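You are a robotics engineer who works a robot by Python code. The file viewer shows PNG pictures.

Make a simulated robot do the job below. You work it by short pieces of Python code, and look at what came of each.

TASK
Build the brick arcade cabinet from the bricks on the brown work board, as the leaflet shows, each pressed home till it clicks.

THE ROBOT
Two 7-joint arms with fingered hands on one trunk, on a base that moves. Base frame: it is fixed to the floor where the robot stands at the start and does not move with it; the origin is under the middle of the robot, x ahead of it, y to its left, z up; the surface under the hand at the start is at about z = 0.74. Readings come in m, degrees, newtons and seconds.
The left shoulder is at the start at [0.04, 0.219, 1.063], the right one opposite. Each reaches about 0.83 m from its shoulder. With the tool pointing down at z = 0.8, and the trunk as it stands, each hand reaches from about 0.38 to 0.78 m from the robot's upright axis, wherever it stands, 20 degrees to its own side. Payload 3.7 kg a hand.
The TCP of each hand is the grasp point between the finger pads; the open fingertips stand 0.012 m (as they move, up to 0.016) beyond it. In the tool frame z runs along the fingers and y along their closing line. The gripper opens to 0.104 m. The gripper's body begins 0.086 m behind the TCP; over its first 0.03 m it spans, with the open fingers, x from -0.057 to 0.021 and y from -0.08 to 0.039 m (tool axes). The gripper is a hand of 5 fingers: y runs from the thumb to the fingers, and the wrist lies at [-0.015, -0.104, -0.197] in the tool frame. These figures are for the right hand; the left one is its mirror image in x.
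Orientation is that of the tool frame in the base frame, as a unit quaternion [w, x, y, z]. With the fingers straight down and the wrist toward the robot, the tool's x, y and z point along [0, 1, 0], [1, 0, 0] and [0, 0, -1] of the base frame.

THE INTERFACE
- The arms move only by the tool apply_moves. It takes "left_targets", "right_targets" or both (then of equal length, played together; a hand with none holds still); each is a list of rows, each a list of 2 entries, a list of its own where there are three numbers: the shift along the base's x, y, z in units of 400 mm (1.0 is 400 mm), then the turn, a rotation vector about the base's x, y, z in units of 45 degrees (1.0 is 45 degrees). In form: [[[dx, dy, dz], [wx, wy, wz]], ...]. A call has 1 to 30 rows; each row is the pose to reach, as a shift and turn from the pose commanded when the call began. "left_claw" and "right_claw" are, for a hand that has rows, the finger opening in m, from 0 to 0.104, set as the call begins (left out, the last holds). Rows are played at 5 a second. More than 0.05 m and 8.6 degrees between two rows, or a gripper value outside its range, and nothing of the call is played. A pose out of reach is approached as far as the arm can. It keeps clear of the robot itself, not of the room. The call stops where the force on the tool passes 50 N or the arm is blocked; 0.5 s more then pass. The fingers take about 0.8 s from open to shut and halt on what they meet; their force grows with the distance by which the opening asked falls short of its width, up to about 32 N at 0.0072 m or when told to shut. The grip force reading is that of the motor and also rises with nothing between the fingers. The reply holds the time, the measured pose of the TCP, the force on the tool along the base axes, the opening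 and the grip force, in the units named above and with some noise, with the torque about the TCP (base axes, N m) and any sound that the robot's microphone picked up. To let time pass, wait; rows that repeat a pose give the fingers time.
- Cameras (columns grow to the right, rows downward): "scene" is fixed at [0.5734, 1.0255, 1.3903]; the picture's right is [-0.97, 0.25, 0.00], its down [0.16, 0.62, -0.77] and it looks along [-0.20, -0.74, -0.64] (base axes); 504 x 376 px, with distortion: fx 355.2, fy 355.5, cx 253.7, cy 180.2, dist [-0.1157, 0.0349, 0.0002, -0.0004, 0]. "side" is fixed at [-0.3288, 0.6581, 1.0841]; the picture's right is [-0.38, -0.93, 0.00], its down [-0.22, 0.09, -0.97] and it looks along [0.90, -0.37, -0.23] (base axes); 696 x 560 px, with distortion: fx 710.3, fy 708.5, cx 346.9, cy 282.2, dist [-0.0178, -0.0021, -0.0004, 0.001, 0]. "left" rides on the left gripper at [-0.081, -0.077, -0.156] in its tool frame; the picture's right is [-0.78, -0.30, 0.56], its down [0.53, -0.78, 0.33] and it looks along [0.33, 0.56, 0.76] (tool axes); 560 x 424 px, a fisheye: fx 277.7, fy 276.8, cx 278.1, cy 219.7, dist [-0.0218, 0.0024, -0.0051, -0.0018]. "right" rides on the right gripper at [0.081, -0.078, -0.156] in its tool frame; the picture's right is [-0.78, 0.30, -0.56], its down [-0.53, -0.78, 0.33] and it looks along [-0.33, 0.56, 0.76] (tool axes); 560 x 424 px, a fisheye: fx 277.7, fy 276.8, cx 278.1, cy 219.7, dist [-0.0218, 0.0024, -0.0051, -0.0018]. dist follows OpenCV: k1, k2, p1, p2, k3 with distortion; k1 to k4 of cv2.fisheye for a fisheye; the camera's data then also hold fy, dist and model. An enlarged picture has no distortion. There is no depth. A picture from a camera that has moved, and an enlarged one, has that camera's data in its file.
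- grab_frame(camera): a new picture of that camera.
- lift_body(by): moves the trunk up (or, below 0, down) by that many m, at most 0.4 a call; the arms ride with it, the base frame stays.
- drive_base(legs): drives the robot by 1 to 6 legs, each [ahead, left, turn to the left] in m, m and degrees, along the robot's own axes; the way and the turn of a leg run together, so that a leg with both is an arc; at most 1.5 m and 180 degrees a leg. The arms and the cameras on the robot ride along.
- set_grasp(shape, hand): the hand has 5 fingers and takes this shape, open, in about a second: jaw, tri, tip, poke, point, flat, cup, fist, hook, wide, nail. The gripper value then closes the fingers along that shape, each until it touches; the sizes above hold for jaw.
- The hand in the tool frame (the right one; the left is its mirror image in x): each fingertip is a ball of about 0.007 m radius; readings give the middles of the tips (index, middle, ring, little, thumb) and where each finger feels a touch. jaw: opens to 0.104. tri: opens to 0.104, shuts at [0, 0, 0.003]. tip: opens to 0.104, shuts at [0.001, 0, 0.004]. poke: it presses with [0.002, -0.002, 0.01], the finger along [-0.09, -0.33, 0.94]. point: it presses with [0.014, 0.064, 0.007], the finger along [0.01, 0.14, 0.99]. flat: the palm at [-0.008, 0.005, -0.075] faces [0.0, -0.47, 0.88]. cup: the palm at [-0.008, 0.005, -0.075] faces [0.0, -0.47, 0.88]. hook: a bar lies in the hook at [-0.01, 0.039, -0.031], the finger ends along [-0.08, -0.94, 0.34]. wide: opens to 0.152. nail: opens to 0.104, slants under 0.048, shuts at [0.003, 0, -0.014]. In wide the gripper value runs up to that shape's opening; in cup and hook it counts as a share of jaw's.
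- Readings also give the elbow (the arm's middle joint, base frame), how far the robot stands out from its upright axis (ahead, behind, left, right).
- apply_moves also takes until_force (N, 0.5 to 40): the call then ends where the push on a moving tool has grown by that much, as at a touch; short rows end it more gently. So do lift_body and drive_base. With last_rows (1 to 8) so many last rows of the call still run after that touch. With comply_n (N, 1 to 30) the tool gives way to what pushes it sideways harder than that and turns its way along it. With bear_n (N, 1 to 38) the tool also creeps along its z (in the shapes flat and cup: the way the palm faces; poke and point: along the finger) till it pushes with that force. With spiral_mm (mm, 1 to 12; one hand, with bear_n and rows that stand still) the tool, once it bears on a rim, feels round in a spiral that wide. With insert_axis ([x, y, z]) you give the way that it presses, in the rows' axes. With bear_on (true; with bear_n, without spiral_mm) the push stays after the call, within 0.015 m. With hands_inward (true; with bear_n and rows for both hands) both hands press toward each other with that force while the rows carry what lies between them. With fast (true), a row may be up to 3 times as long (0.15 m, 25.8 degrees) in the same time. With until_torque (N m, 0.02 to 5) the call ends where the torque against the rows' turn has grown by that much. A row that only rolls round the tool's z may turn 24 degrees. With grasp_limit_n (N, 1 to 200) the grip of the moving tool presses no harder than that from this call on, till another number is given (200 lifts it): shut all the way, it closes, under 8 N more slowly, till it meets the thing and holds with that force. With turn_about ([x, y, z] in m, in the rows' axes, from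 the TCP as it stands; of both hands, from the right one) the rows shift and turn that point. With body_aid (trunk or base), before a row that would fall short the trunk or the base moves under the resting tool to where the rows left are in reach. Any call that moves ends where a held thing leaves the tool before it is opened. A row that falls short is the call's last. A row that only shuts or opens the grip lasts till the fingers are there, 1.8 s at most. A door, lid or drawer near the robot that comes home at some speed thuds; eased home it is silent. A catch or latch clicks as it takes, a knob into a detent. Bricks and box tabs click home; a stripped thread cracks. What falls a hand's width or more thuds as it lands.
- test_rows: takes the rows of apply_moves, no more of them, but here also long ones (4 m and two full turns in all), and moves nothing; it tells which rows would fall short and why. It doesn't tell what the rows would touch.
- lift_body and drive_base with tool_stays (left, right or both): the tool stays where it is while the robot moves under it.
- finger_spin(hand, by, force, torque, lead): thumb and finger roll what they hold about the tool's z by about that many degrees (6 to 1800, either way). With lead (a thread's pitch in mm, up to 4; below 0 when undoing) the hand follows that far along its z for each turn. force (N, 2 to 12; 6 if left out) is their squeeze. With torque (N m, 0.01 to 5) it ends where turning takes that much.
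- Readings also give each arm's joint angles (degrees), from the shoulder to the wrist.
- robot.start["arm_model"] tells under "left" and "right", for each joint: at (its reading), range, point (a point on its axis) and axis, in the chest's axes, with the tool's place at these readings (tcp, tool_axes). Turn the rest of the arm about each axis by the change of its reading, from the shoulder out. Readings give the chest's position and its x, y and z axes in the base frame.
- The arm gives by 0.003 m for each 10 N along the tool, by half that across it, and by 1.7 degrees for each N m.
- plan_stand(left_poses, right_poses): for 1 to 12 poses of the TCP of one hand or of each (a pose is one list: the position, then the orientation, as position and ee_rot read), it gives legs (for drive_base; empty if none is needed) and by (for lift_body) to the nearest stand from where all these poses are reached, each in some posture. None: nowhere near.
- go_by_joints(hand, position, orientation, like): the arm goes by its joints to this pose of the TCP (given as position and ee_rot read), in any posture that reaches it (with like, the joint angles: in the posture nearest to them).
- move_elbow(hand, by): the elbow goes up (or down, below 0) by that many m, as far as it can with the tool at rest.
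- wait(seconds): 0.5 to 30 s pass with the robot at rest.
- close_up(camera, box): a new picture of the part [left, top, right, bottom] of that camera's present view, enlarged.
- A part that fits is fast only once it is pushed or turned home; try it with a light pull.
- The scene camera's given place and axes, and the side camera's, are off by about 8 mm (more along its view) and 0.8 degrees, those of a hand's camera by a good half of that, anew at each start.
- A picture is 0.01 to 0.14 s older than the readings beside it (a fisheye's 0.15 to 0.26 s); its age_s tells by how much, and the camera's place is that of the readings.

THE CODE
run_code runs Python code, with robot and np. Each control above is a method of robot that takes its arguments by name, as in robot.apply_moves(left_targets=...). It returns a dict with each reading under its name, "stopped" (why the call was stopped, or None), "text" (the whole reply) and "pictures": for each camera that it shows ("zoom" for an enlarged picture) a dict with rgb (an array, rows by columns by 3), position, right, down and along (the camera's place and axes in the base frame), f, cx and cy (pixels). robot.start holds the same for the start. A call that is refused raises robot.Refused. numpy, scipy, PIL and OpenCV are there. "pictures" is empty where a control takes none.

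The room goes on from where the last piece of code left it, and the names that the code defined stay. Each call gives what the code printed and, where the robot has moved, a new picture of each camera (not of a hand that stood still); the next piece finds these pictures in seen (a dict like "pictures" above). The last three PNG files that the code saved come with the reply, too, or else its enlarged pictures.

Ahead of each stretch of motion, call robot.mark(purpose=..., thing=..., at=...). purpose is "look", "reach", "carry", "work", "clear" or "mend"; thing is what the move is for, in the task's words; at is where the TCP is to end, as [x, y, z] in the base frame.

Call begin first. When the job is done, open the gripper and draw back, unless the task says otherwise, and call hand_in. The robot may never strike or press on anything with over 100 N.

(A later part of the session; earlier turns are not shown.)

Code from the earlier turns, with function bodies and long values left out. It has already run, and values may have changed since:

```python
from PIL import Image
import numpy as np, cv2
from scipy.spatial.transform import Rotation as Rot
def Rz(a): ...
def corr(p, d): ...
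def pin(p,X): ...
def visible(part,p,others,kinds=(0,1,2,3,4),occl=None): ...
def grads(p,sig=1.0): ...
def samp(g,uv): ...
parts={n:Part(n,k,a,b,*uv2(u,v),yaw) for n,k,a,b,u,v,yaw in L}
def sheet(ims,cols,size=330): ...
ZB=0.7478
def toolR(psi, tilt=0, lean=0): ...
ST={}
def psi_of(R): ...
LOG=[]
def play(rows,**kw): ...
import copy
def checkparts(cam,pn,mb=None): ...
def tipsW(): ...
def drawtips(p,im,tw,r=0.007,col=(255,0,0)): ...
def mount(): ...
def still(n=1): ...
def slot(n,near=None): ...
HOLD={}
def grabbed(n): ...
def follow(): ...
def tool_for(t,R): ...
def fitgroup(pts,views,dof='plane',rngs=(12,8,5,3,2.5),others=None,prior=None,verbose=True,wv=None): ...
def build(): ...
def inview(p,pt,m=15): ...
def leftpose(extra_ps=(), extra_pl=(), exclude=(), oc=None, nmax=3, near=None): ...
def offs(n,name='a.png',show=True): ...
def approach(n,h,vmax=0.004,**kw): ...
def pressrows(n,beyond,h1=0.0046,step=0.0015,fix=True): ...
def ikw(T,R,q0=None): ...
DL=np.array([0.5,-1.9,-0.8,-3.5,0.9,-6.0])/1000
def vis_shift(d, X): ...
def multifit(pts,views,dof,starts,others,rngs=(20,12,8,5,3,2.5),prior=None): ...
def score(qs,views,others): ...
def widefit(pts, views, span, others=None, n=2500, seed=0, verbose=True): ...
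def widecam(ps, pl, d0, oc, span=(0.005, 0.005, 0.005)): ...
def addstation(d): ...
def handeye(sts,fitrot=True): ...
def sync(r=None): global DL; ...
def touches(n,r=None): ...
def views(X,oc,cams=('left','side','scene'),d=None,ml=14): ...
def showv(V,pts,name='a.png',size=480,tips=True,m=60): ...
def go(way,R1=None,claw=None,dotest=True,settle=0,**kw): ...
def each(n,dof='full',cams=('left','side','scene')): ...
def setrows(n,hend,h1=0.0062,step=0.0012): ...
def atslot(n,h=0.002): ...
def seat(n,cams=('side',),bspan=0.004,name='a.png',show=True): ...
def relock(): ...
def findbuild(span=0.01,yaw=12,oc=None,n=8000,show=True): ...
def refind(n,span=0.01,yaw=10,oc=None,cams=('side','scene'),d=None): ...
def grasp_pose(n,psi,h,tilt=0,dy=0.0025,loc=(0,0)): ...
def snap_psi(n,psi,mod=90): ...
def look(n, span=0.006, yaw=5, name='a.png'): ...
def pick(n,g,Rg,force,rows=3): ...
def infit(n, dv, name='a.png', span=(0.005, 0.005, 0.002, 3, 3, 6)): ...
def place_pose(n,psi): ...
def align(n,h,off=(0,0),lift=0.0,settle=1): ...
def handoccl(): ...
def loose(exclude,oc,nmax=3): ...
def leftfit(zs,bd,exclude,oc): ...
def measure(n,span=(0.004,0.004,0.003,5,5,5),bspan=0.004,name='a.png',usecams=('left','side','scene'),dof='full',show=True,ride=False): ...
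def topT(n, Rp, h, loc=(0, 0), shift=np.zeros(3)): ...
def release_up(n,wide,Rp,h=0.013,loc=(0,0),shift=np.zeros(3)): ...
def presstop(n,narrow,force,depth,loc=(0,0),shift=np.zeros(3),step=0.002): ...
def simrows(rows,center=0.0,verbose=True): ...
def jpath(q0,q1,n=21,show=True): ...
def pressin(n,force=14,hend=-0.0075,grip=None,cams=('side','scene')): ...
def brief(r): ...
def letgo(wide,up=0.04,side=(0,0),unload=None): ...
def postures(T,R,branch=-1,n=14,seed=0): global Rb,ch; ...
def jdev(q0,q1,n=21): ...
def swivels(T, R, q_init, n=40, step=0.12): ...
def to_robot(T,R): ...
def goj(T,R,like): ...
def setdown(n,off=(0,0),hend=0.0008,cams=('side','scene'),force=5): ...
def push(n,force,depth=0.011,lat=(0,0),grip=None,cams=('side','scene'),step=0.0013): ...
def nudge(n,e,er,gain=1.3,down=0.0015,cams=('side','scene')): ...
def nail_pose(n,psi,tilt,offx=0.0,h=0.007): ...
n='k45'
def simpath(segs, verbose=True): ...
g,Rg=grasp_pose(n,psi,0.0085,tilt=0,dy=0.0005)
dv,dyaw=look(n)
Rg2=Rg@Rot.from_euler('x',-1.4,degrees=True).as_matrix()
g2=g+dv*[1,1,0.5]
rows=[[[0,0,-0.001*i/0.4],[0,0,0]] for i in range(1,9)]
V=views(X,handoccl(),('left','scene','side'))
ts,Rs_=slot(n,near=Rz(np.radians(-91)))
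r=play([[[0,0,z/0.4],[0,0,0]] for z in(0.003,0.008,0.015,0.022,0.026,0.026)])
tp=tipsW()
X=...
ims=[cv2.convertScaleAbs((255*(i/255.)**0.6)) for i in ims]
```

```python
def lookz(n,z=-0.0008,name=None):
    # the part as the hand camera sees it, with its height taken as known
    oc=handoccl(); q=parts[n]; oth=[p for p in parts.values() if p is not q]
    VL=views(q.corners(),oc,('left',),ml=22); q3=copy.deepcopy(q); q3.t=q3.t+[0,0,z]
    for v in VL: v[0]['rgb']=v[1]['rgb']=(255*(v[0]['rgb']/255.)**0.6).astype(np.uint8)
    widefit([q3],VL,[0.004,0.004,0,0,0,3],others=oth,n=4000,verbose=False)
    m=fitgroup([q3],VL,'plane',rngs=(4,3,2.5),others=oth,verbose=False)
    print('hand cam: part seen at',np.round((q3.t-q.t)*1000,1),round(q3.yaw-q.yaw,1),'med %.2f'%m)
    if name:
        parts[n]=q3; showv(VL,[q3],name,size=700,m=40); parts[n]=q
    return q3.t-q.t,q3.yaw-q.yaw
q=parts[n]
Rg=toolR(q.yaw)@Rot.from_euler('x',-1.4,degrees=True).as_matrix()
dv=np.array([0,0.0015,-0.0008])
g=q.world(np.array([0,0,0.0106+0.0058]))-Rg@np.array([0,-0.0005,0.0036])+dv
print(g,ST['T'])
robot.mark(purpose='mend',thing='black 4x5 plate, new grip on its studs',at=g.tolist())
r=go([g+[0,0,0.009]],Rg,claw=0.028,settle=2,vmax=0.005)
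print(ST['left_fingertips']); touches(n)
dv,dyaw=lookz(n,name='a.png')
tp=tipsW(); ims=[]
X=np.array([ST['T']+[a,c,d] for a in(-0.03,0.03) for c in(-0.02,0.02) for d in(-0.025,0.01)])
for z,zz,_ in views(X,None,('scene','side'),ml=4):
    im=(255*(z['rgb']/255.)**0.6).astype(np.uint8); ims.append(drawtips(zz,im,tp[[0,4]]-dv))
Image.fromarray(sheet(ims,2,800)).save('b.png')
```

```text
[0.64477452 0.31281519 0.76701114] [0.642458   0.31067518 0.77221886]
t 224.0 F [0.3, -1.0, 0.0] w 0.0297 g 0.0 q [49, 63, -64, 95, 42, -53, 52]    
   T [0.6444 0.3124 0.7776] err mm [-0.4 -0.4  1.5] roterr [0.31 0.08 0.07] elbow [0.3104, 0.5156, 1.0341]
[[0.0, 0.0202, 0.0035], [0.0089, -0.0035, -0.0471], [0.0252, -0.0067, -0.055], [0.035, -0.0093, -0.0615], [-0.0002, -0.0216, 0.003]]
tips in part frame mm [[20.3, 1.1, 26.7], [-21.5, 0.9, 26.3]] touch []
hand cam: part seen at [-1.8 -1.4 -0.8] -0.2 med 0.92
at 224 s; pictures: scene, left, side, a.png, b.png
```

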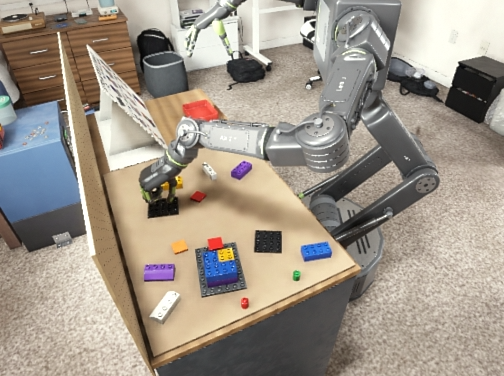

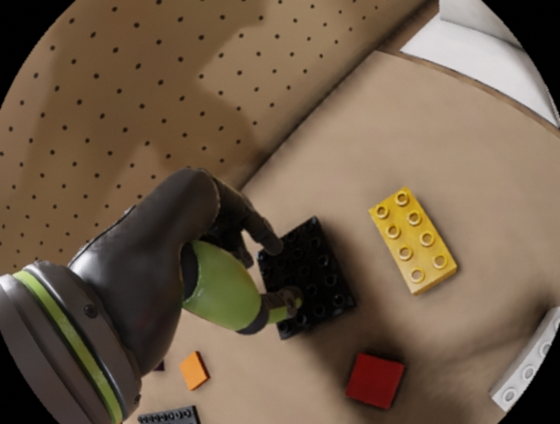

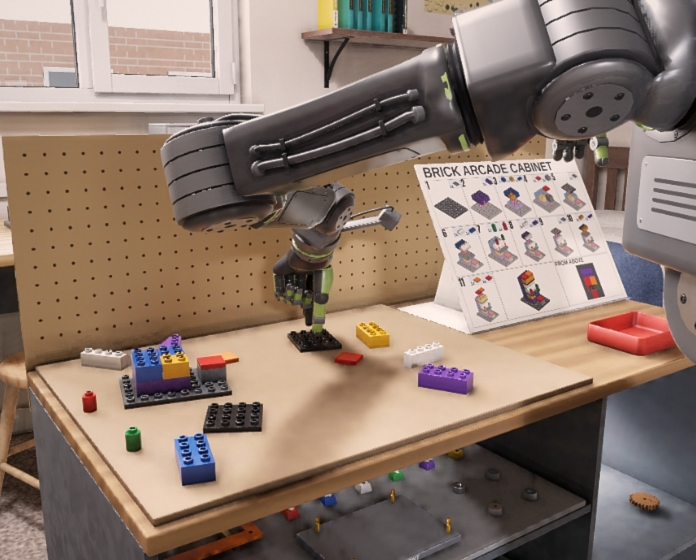

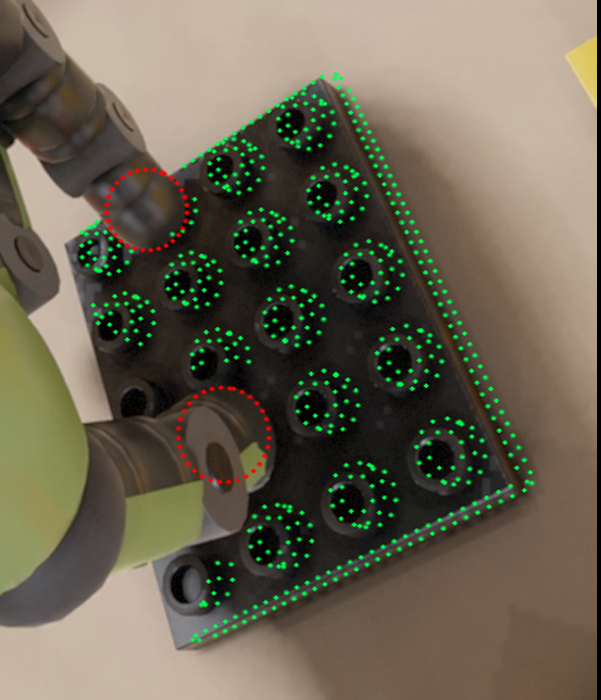

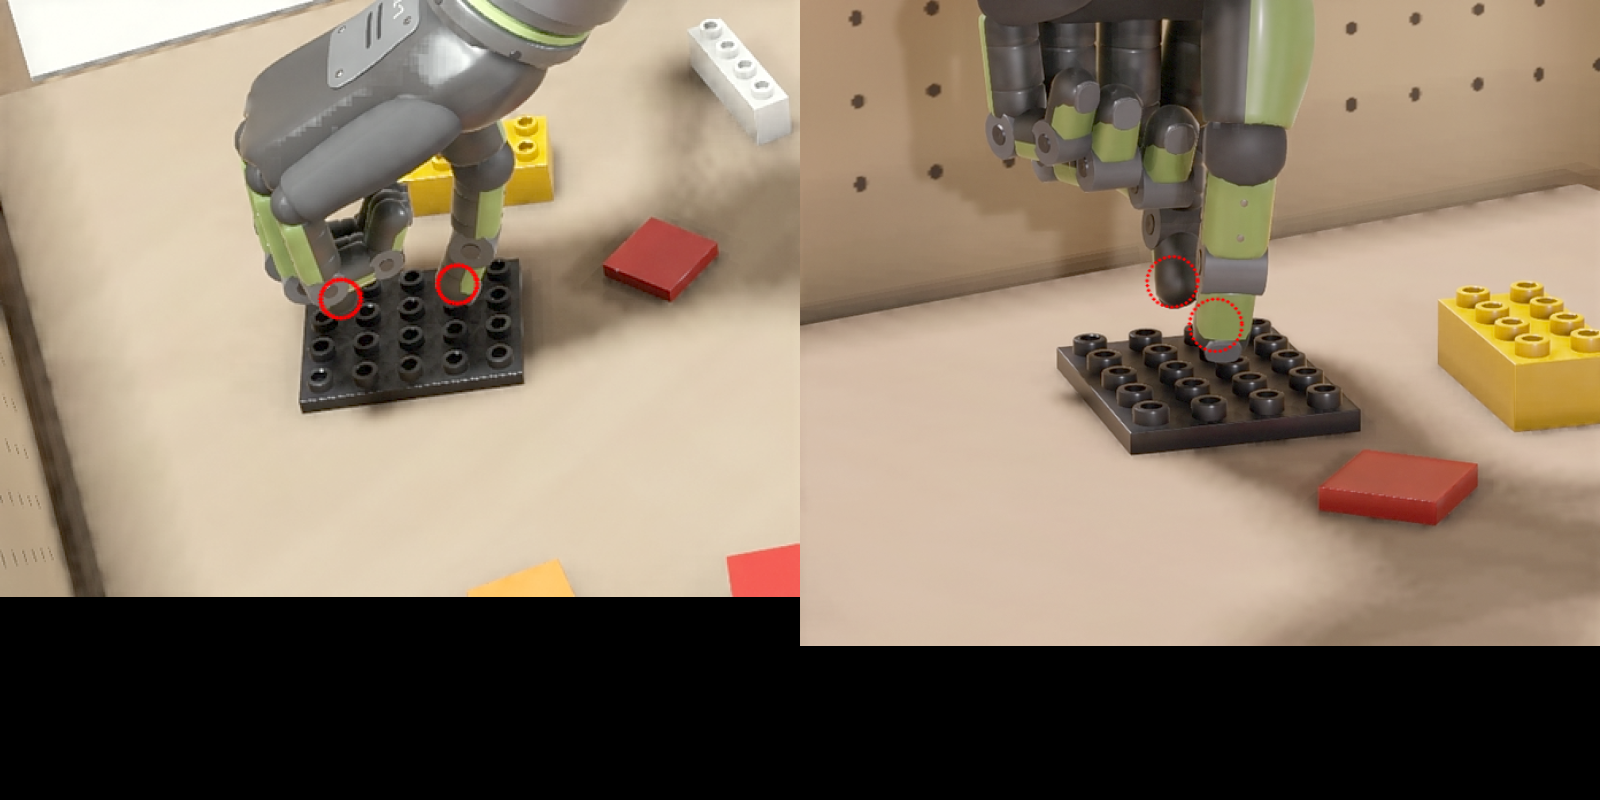

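```python
def gam(V,g=0.6):
    out=[]
    for z,zz,oc in V:
        im=(255*(z['rgb']/255.)**g).astype(np.uint8)
        z={k:v for k,v in z.items() if not k.startswith('g1') and not k.startswith('g2')}; z['rgb']=im; zz=dict(zz); zz['rgb']=im; out.append((z,zz,oc))
    return out
def studfit(q,V,z=None,span=0.004,oth=()):
    # grid search on the stud holes and rims, then a fine fit
    S=[]
    for p0,p,oc in V:
        v=visible(q,p,oth,kinds=(1,3),occl=oc); S.append((p0,p,q.world(v['P']),v['n']))
    def sc(D,sig):
        tot=0
        for p0,p,X,N in S:
            gx,gy=grads(p0,sig); uv=pin(p,X[None]+D[:,None])
            tot=tot+np.sqrt(np.linalg.norm(samp(gx,uv)*N[None,:,0:1]+samp(gy,uv)*N[None,:,1:2],axis=2)).mean(1)
        return tot
    o=np.arange(-span,span+1e-9,0.0002); res=[]
    for zz in ([z] if z is not None else np.arange(-0.004,0.0041,0.001)):
        D=np.array([[a,b,zz] for a in o for b in o]); s=sc(D,1.5); res.append((s.max(),D[s.argmax()]))
    return res
q=parts[n]; oc=handoccl(); VL=gam(views(q.corners(),oc,('left',),ml=10))
res=studfit(q,VL,oth=[p for p in parts.values() if p is not q])
for s,D in res: print(round(s,3),(D*1000).round(1))
D=max(res,key=lambda z:z[0])[1]
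q3=copy.deepcopy(q); q3.t=q3.t+D; parts[n]=q3; showv(VL,[q3],'a.png',size=900,m=20); parts[n]=q
```

```text
3.049 [-1.2  1.8 -4. ]
3.143 [-1.6  1.6 -3. ]
3.326 [-1.8  1.2 -2. ]
3.588 [-2.2  0.8 -1. ]
3.807 [-2.6  0.6  0. ]
3.917 [-3.   0.2  1. ]
3.881 [-3.6 -0.2  2. ]
3.772 [-4.  -0.6  3. ]
3.153 [-4. -1.  4.]
at 224 s; pictures: a.png
```

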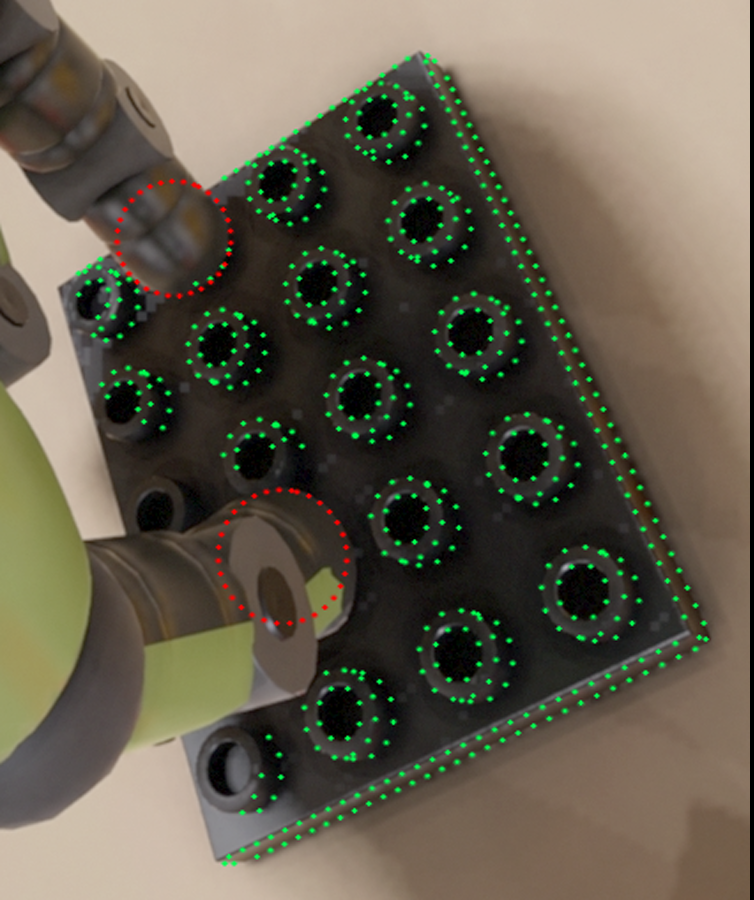

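```python
dv=np.array([-0.0024,0.0007,-0.0006])
Rg=toolR(q.yaw-1.5)@Rot.from_euler('x',-1.4,degrees=True).as_matrix()
g=q.world(np.array([0,0,0.0106+0.0055]))-Rg@np.array([0,-0.0007,0.0034])+dv
d=g-ST['T']; print(d*1000); rv=np.degrees(Rot.from_matrix(Rg@ST['R'].T).as_rotvec())/45
zs=[d[2]*0.3,d[2]*0.6,d[2]+0.0025]+[d[2]+0.0025-0.001*i for i in range(1,8)]
rows=[[[d[0]/0.4*min(1,(i+1)/2),d[1]/0.4*min(1,(i+1)/2),z/0.4],(rv*min(1,(i+1)/2)).tolist()] for i,z in enumerate(zs)]
r=play(rows,until_force=2.5); sync(r); print(((ST['T']-g)*1000).round(1)); touches(n); print(ST['left_fingertips'],r.get('left_touch'))
def closeviews(name='a.png',w=0.03):
    X=np.array([ST['T']+[a,c,d] for a in(-w,w) for c in(-w*0.7,w*0.7) for d in(-0.022,0.008)])
    V=gam(views(X,None,('left','scene','side'),ml=4)); Image.fromarray(sheet([v[0]['rgb'] for v in V],3,650)).save(name)
closeviews()
```

```text
[ -1.83264982  -0.44409605 -10.84152003]
t 226.1 F [0.0, -0.2, 1.5] w 0.0295 g 0.0 q [48, 63, -64, 94, 42, -50, 51] stopped in row 8 (left hand): the force on the tool changed by as much as was asked; the c   touch
[ 1.4  1.  -0.9]
tips in part frame mm [[19.8, 1.2, 14.9], [-22.0, 1.9, 14.5]] touch [[-22.1, 1.8, 7.6]]
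[[0.0, 0.0202, 0.0035], [0.0089, -0.0035, -0.0471], [0.0252, -0.0067, -0.055], [0.035, -0.0093, -0.0615], [-0.0002, -0.0216, 0.003]] [None, None, None, None, [-0.0002, -0.0218, 0.0099]]
at 226 s; pictures: scene, left, side, a.png
```

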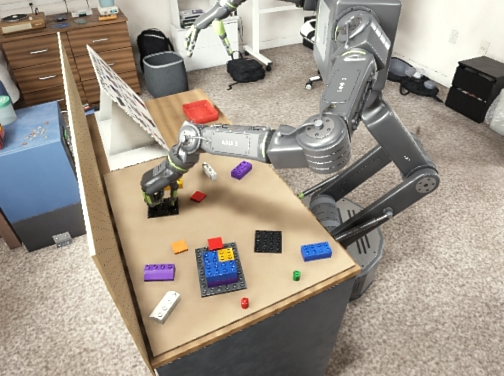

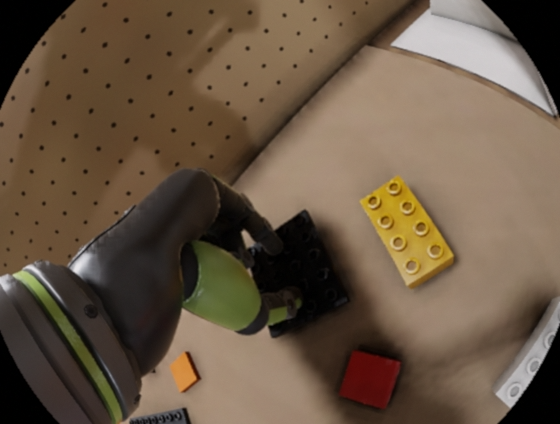

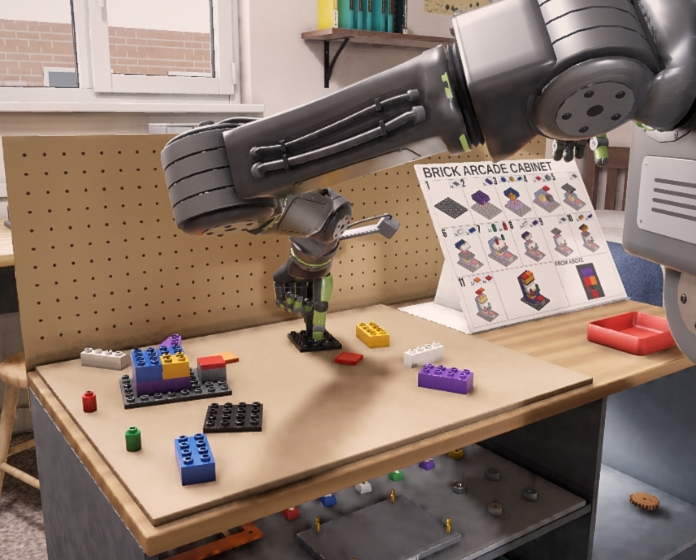

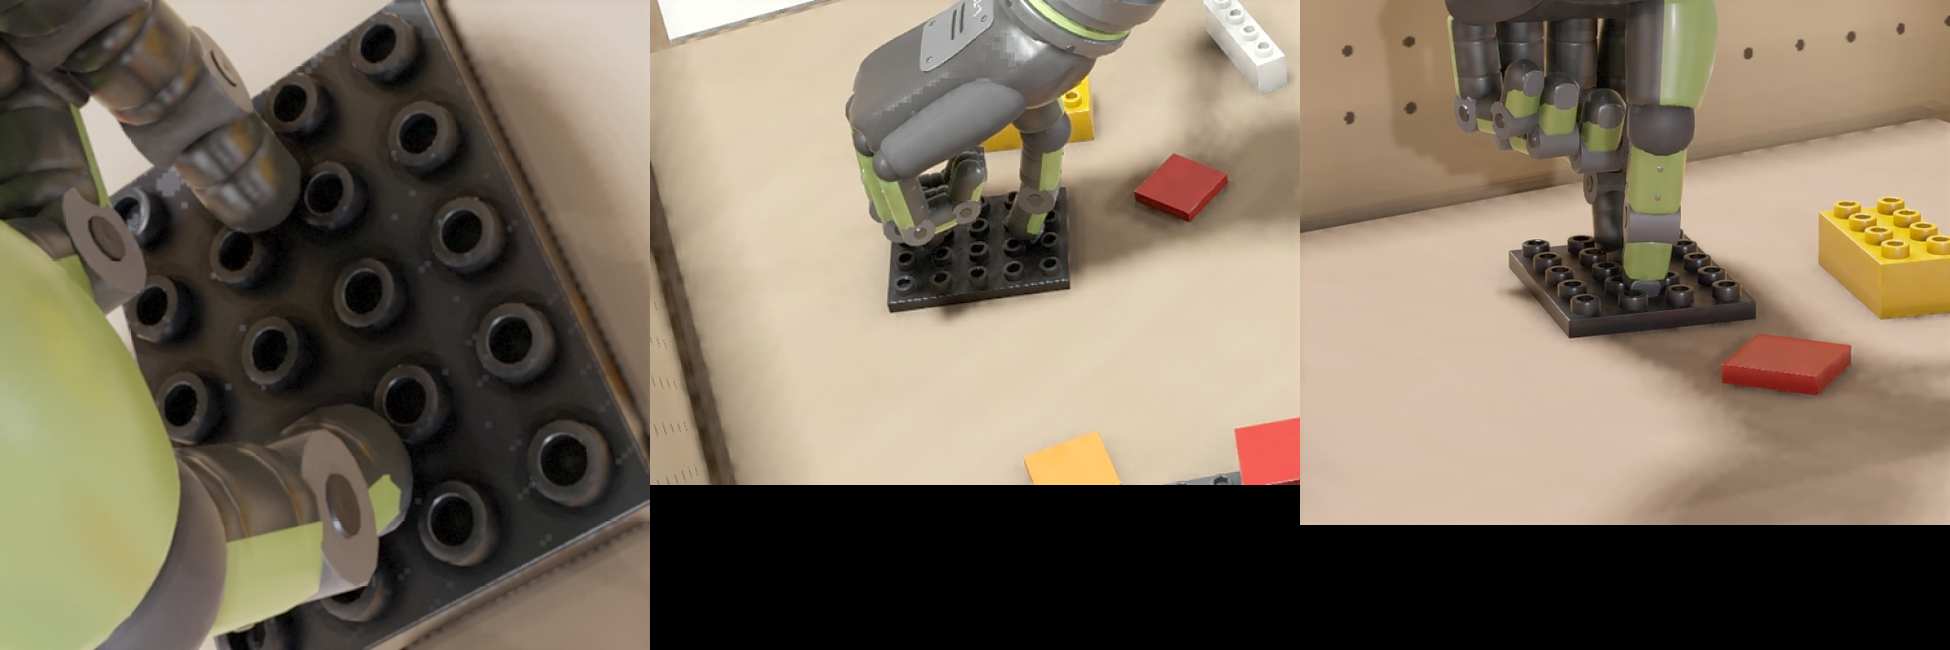

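```python
r=play(still(6),left_claw=0.0,grasp_limit_n=5,bear_n=2); sync(r); print(((ST['T']-g)*1000).round(1)); touches(n); print(ST['left_fingertips'],r.get('left_touch'))
closeviews('b.png')
```

```text
t 228.0 F [0.3, 0.0, 1.0] w 0.0207 g 4.7 q [48, 63, -64, 94, 42, -50, 51]    touch
[2.6 0.8 0.1]
tips in part frame mm [[23.0, 0.8, 15.8], [-11.4, 1.6, 15.7]] touch [[24.2, 2.3, 8.0], [-12.4, 2.3, 8.2]]
[[-0.0002, 0.0222, 0.0038], [0.008, -0.0043, -0.0516], [0.0249, -0.0068, -0.061], [0.0365, -0.0078, -0.0658], [-0.0002, -0.0122, 0.003]] [[0.0014, 0.0231, 0.0116], None, None, None, [0.0006, -0.0134, 0.0105]]
at 228 s; pictures: scene, left, side, b.png
```

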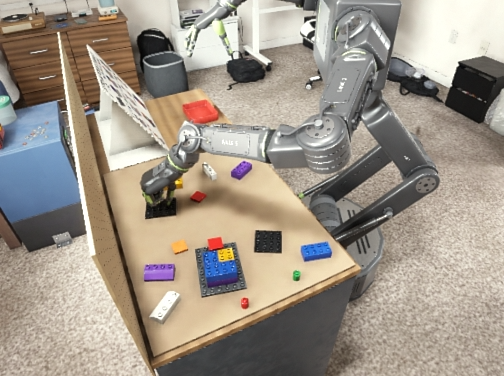

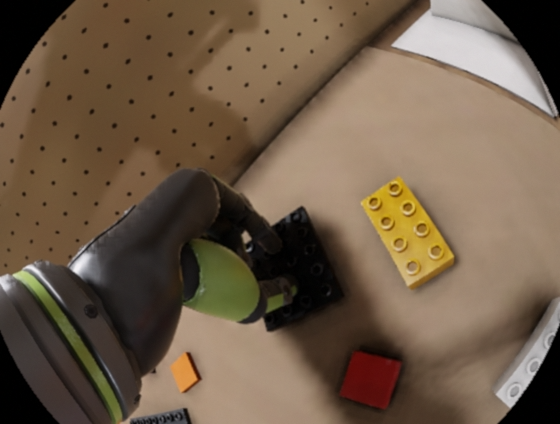

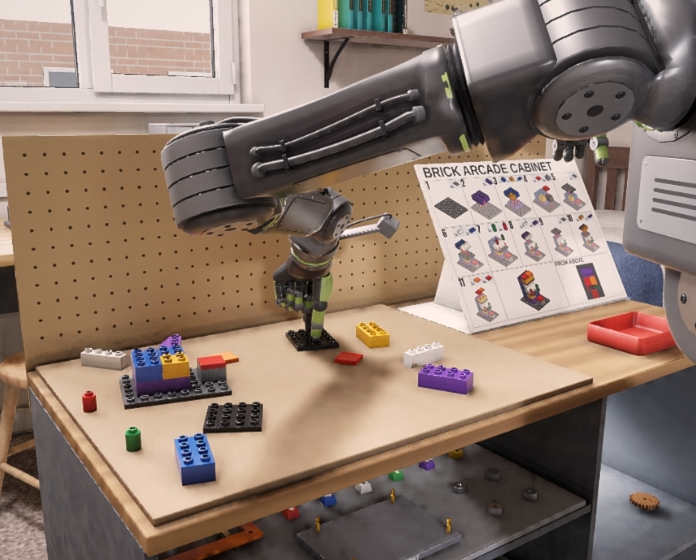

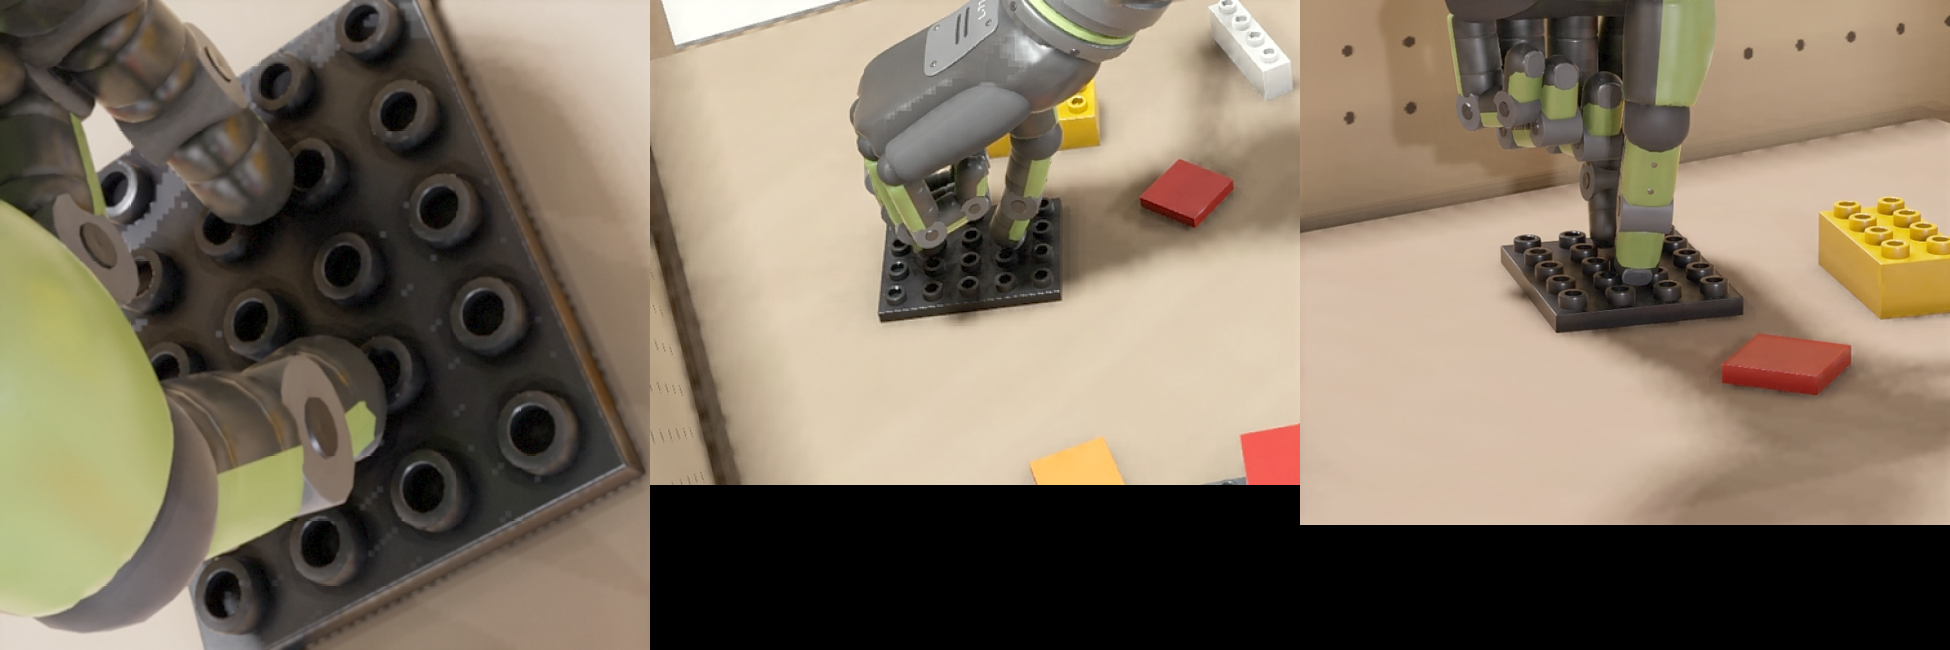

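```python
robot.mark(purpose='carry',thing='black 4x5 plate',at=(ts+[0,0,0.02]).tolist())
r=play([[[0,0,z/0.4],[0,0,0]] for z in(0.002,0.006,0.012,0.016,0.017,0.017)]); sync(r); touches(n); print(ST['left_fingertips'],r.get('left_touch'))
closeviews('b.png',0.04)
```

```text
t 229.5 F [0.1, 0.6, 0.3] w 0.0206 g 4.9 q [49, 64, -63, 96, 44, -52, 50]    touch
tips in part frame mm [[23.7, 2.9, 33.1], [-10.8, 2.0, 32.9]] touch [[24.1, 2.9, 26.1], [-11.7, 2.5, 25.2]]
[[0.0015, 0.0223, 0.0037], [0.0085, -0.0025, -0.0561], [0.0249, -0.0051, -0.0637], [0.0372, -0.0059, -0.0696], [-0.0002, -0.0122, 0.003]] [[0.0016, 0.0225, 0.0107], None, None, None, [0.0004, -0.0133, 0.0107]]
at 229 s; pictures: scene, left, side, b.png
```

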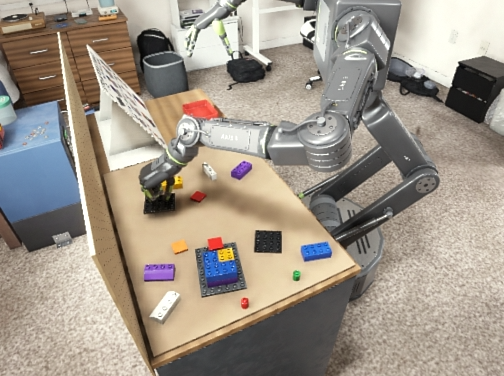

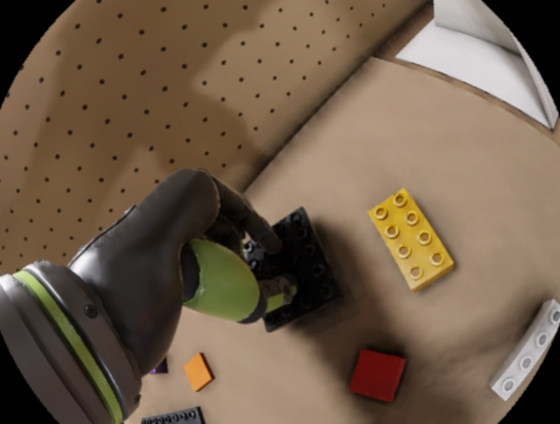

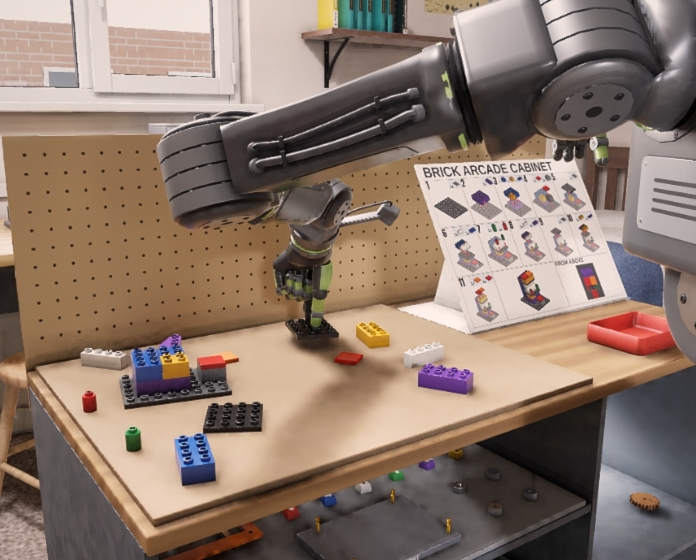

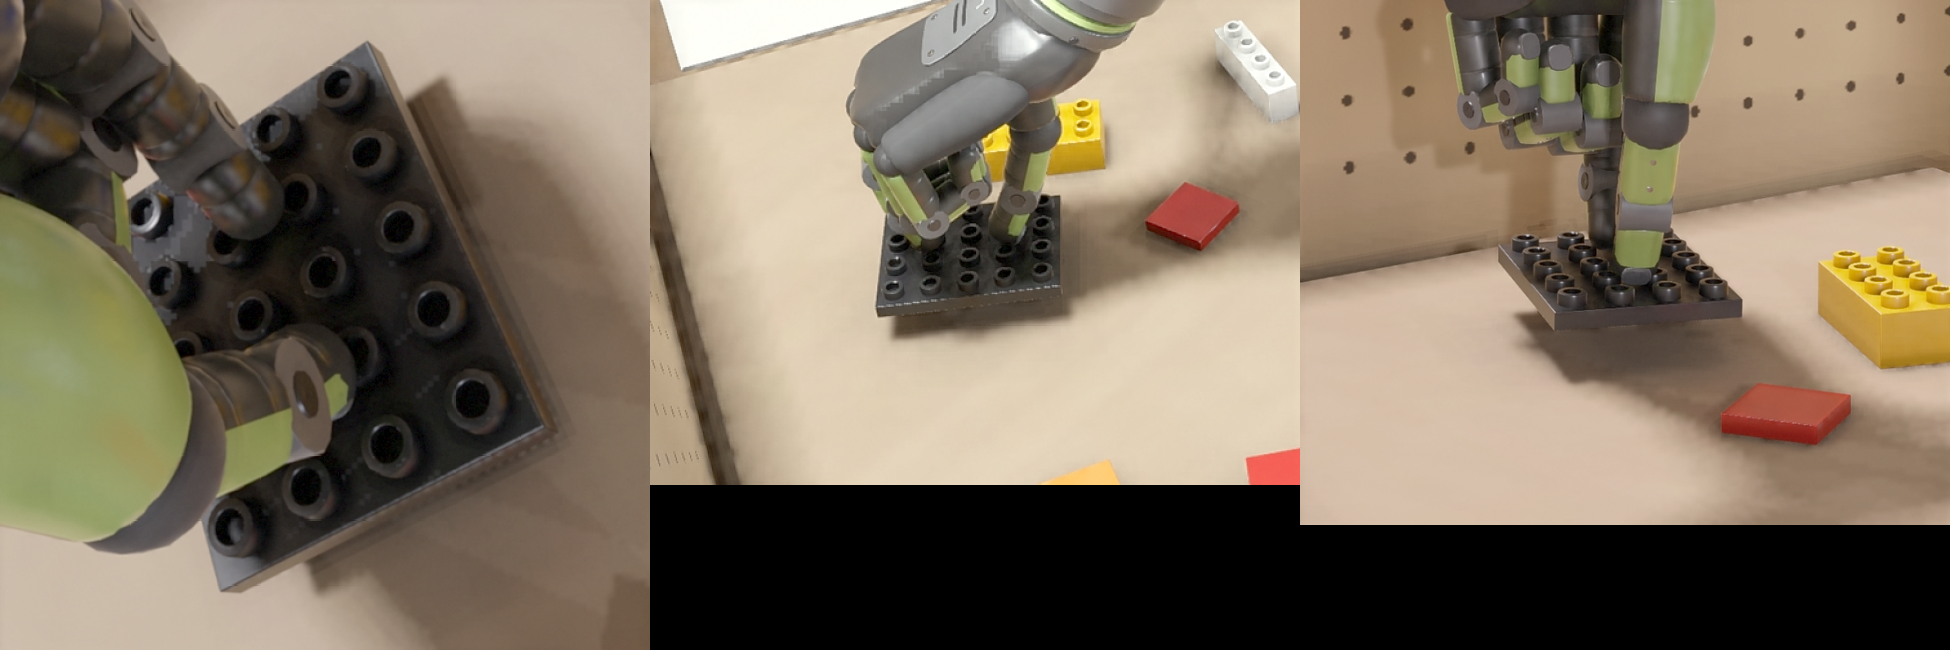

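```python
q=parts[n]; tp=tipsW(); q.t=(tp[0]+tp[4])/2-[0,0,0.0162]
oc=handoccl(); VL=gam(views(q.corners(),oc,('left',),ml=10)); oth=[p for p in parts.values() if p is not q]
res=studfit(q,VL,span=0.003,oth=oth); s,D=max(res,key=lambda z:z[0]); print(s,D*1000); q.t=q.t+D
fitgroup([q],VL,'full',rngs=(3,2.5),prior=[0.001,0.001,0.0005,0.02,0.02,0.05]); touches(n); grabbed(n)
showv(VL,[q],'b.png',size=600,m=20)
Tt,Rt=place_pose(n,-91); hov=Tt+[0,0,0.012]; T0=ST['T'].copy()
way=[T0+[-0.01,0.02,0.025],0.45*T0+0.55*hov+[0,0,0.04],hov+[0.004,-0.012,0.012],hov]
print(Tt,psi_of(Rt)); rows,o=simpath([(way,Rt,dict(rot=(0,0.85)))])
robot.mark(purpose='carry',thing='black 4x5 plate',at=Tt.tolist())
r=go(way,Rt,rot=(0,0.85),settle=2); follow(); print(r.get('left_touch'))
e,er=measure(n,usecams=('side','scene'))
```

```text
3.45972340412261 [-1.6  0.8  2. ]
k45 [0.6495 0.3144 0.7666] yaw -4.06 tilt [ 0.  -0.3] fit [(411, 0.74)]
tips in part frame mm [[18.8, -0.3, 14.3], [-15.7, -1.5, 14.1]] touch [[19.2, -0.2, 7.3], [-16.6, -0.9, 6.4]]
[0.53299491 0.54999934 0.81003396] -92.08723043144097
20 rows; end q [  52.   74.  -58.   45.  122.  -94. -112.] elbow [0.28 0.55 1.07] err 0.0 j6 max -41
t 233.9 F [0.1, 0.2, 0.1] w 0.0203 g 3.3 q [50, 73, -53, 44, 119, -96, -111]    touch
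   T [0.5327 0.5502 0.8203] err mm [-0.3  0.2 -1.7] roterr [-0.03  0.11 -0.22] elbow [0.2808, 0.549, 1.0696]
[[0.0004, 0.0229, 0.0123], None, None, None, [0.0003, -0.0142, 0.0108]]
base [0.5341 0.5383] yaw 88.74 moved [-0. -0.] 0.0 med 0.35
scores [3.99, 3.99, 3.99] k45 [0.5353 0.5452 0.8015] yaw -92.60 tilt [-2.7  1. ] fit [(535, 0.36), (262, 0.46)]
OFFSET from its place (cols,back,up) mm [ 1.05 -1.07  8.93] turn deg [-0.93 -2.69 -1.32]
at 234 s; pictures: scene, left, side, b.png, a.png
```

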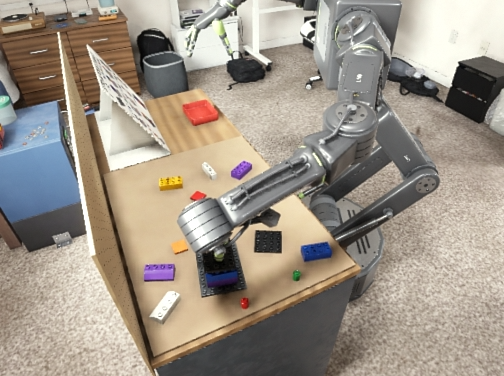

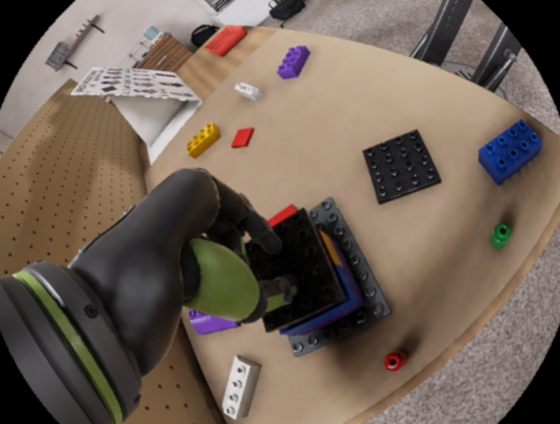

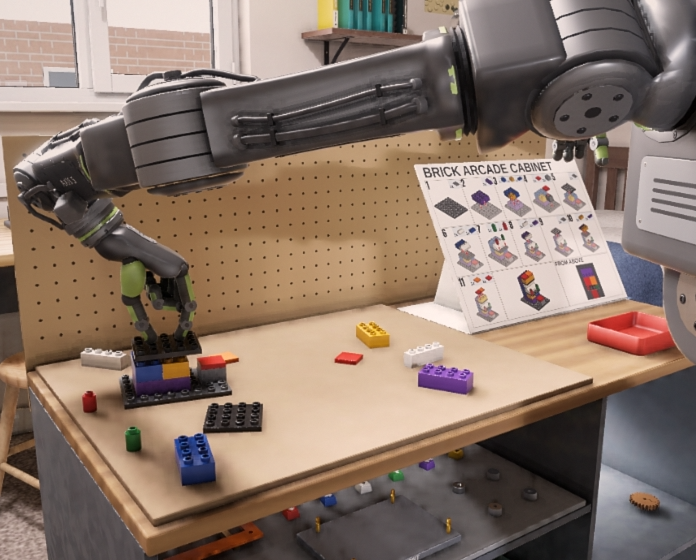

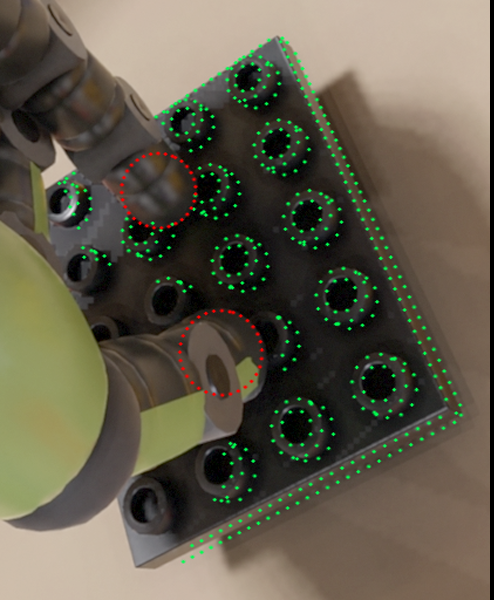

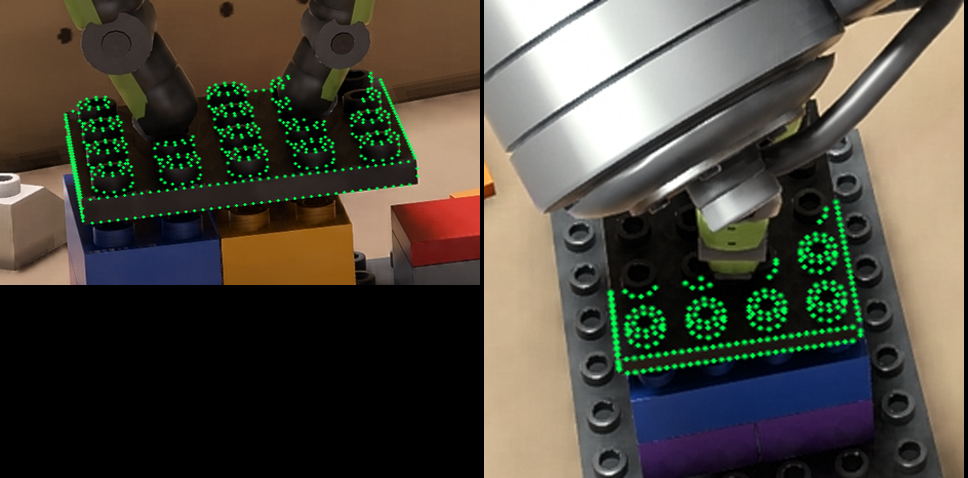

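```python
robot.mark(purpose='work',thing='black 4x5 plate onto the tower',at=(ST['T']-[0,0,0.009]).tolist())
e,er=setdown(n,force=4); print(LOG[-1].get('left_touch'))
```

```text
t 236.1 F [0.3, -0.7, 0.5] w 0.0215 g 3.3 q [53, 72, -58, 42, 119, -96, -110] stopped in row 8 (left hand): the force on the tool changed by as much as was asked; the c   touch
TCP from seated pose [ 0.9 -0.8  3.5]
base [0.5338 0.5385] yaw 88.63 moved [-0.3  0.2] -0.1 med 0.36
scores [3.77, 3.77, 3.77] k45 [0.534  0.5466 0.7965] yaw -91.69 tilt [ 1.1 -0.1] fit [(508, 0.6), (288, 0.57)]
OFFSET from its place (cols,back,up) mm [-0.04  0.08  3.88] turn deg [ 0.02  1.13 -0.32]
tips in part frame mm [[17.5, -1.1, 14.6], [-16.2, -1.4, 15.3]] touch [[20.0, -1.7, 8.1], [-18.5, -1.3, 7.5]]
[[-0.0005, 0.0233, 0.0108], None, None, None, [0.0003, -0.0152, 0.0109]]
at 236 s; pictures: scene, left, side, a.png
```

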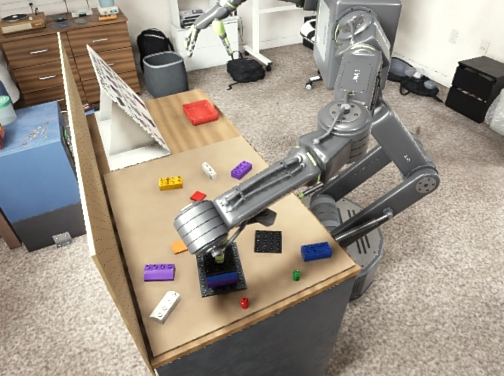

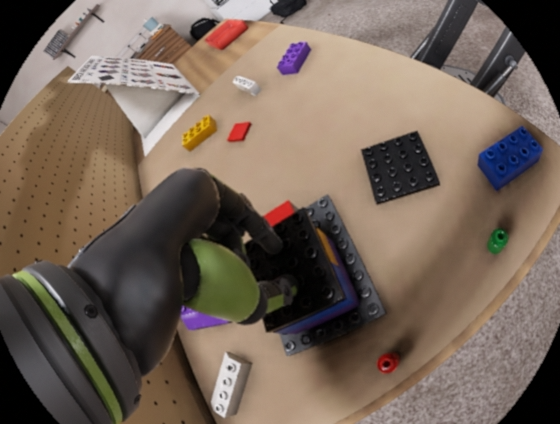

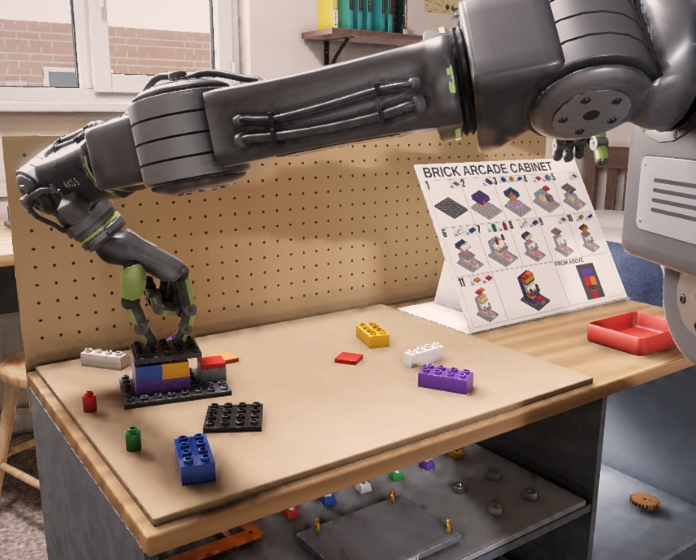

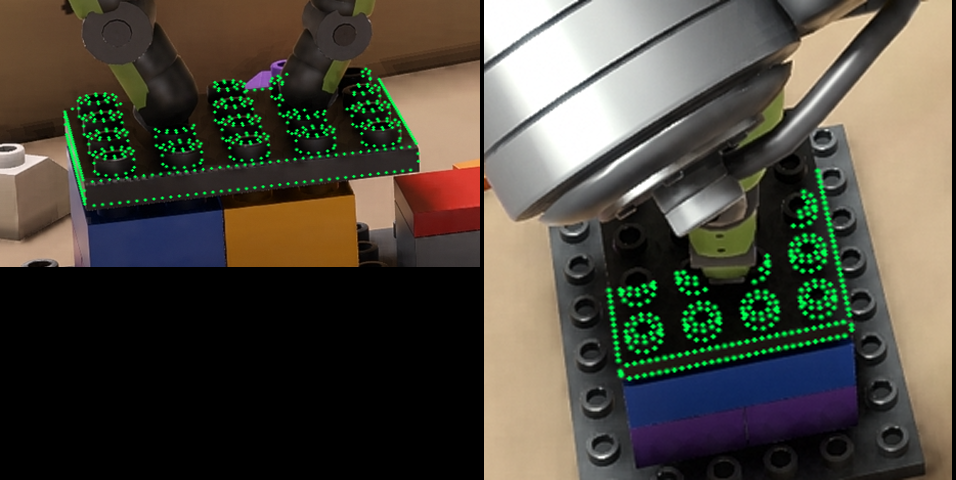

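```python
r=push(n,30,depth=0.026,step=0.002); print(r.get('left_touch'),r['left_fingertips'])
```

```text
t 238.7 F [0.4, 0.7, 5.6] w 0.0185 g 5.2 q [53, 72, -57, 41, 119, -96, -110] stopped in row 10 (left hand): the force on the tool changed by as much as was asked; the    touch
base [0.5342 0.5376] yaw 88.66 moved [ 0.4 -0.9] 0.0 med 0.35
scores [3.74, 3.74, 3.74] k45 [0.5342 0.5456 0.7958] yaw -91.75 tilt [ 0.8 -0.3] fit [(488, 0.57), (262, 0.56)]
OFFSET from its place (cols,back,up) mm [-0.18  0.05  3.19] turn deg [ 0.27  0.8  -0.41]
tips in part frame mm [[17.2, -1.2, 13.1], [-16.7, -2.2, 13.9]] touch [[18.2, -0.7, 6.6], [-18.7, -1.9, 6.3]]
[[0.001, 0.0229, 0.0112], None, None, None, [0.0002, -0.014, 0.011]] [[0.0002, 0.022, 0.0047], [0.0073, -0.0026, -0.0556], [0.0251, -0.0045, -0.0632], [0.0375, -0.0057, -0.0682], [-0.0004, -0.0119, 0.0034]]
at 239 s; pictures: scene, side, a.png
```

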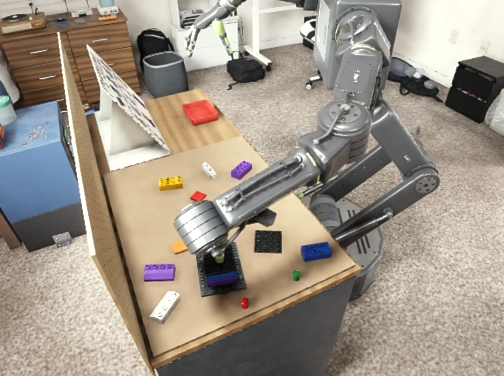

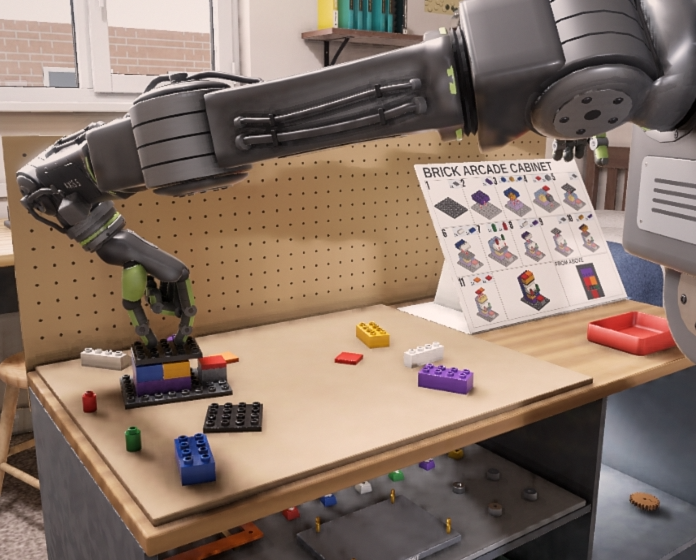

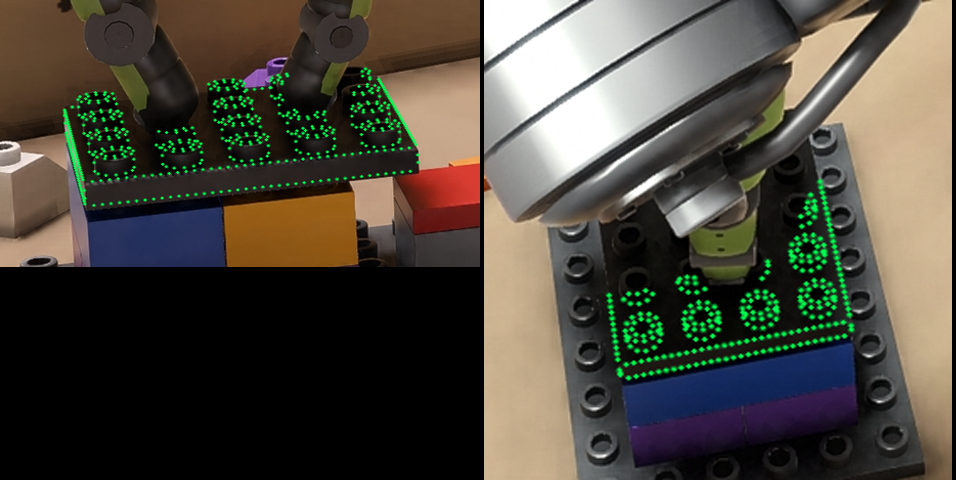

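```python
zs=[0.004,0.008,0.011]+[0.011+0.0013*i for i in range(1,13)]
r=play([[[0,0,-z/0.4],[0,0,0]] for z in zs],until_force=38); sync(r)
atslot(n,0.0 if 'click' in r['text'] else 0.002)
e,er=measure(n,span=(0.002,0.002,0.0025,4,4,3),usecams=('side','scene'),ride=True); touches(n); print(r['text'][:400])
```

```text
t 241.9 F [1.2, 1.4, 8.2] w 0.0189 g 4.9 q [52, 71, -56, 41, 119, -96, -111] stopped in row 14 (left hand): the force on the tool changed by as much as was asked; the    touch
base [0.5359 0.5383] yaw 89.20 moved [1.7 0.7] 0.5 med 0.33
scores [3.74, 3.75, 3.75] k45 [0.5358 0.5464 0.7945] yaw -91.17 tilt [-1.6 -0.3] fit [(482, 0.62), (276, 0.55)]
OFFSET from its place (cols,back,up) mm [-0.22  0.06  1.93] turn deg [ 0.3  -1.6  -0.38]
tips in part frame mm [[18.1, -1.3, 13.9], [-15.8, -2.1, 14.6]] touch [[18.8, -1.0, 8.1], [-17.2, -1.9, 7.6]]
clock: 241.9
left_position: [0.53, 0.5529, 0.8136]
left_ee_rot: [0.007, 1.0, -0.007, -0.022]
left_force: [1.2, 1.4, 8.2]
left_wrist_torque: [0.0, 0.01, 0.0]
left_grip_width: 0.0189
left_gripper_force: 4.9
left_shape: tip
left_fingertips: [[0.0002, 0.022, 0.0047], [0.0073, -0.0026, -0.0556], [0.0251, -0.0045, -0.0632], [0.0375, -0.0057, -0.0682], [-0.0004, -0.0119, 0.0034]]
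left_touch: [[0.0009, 0.
at 242 s; pictures: scene, side, a.png
```

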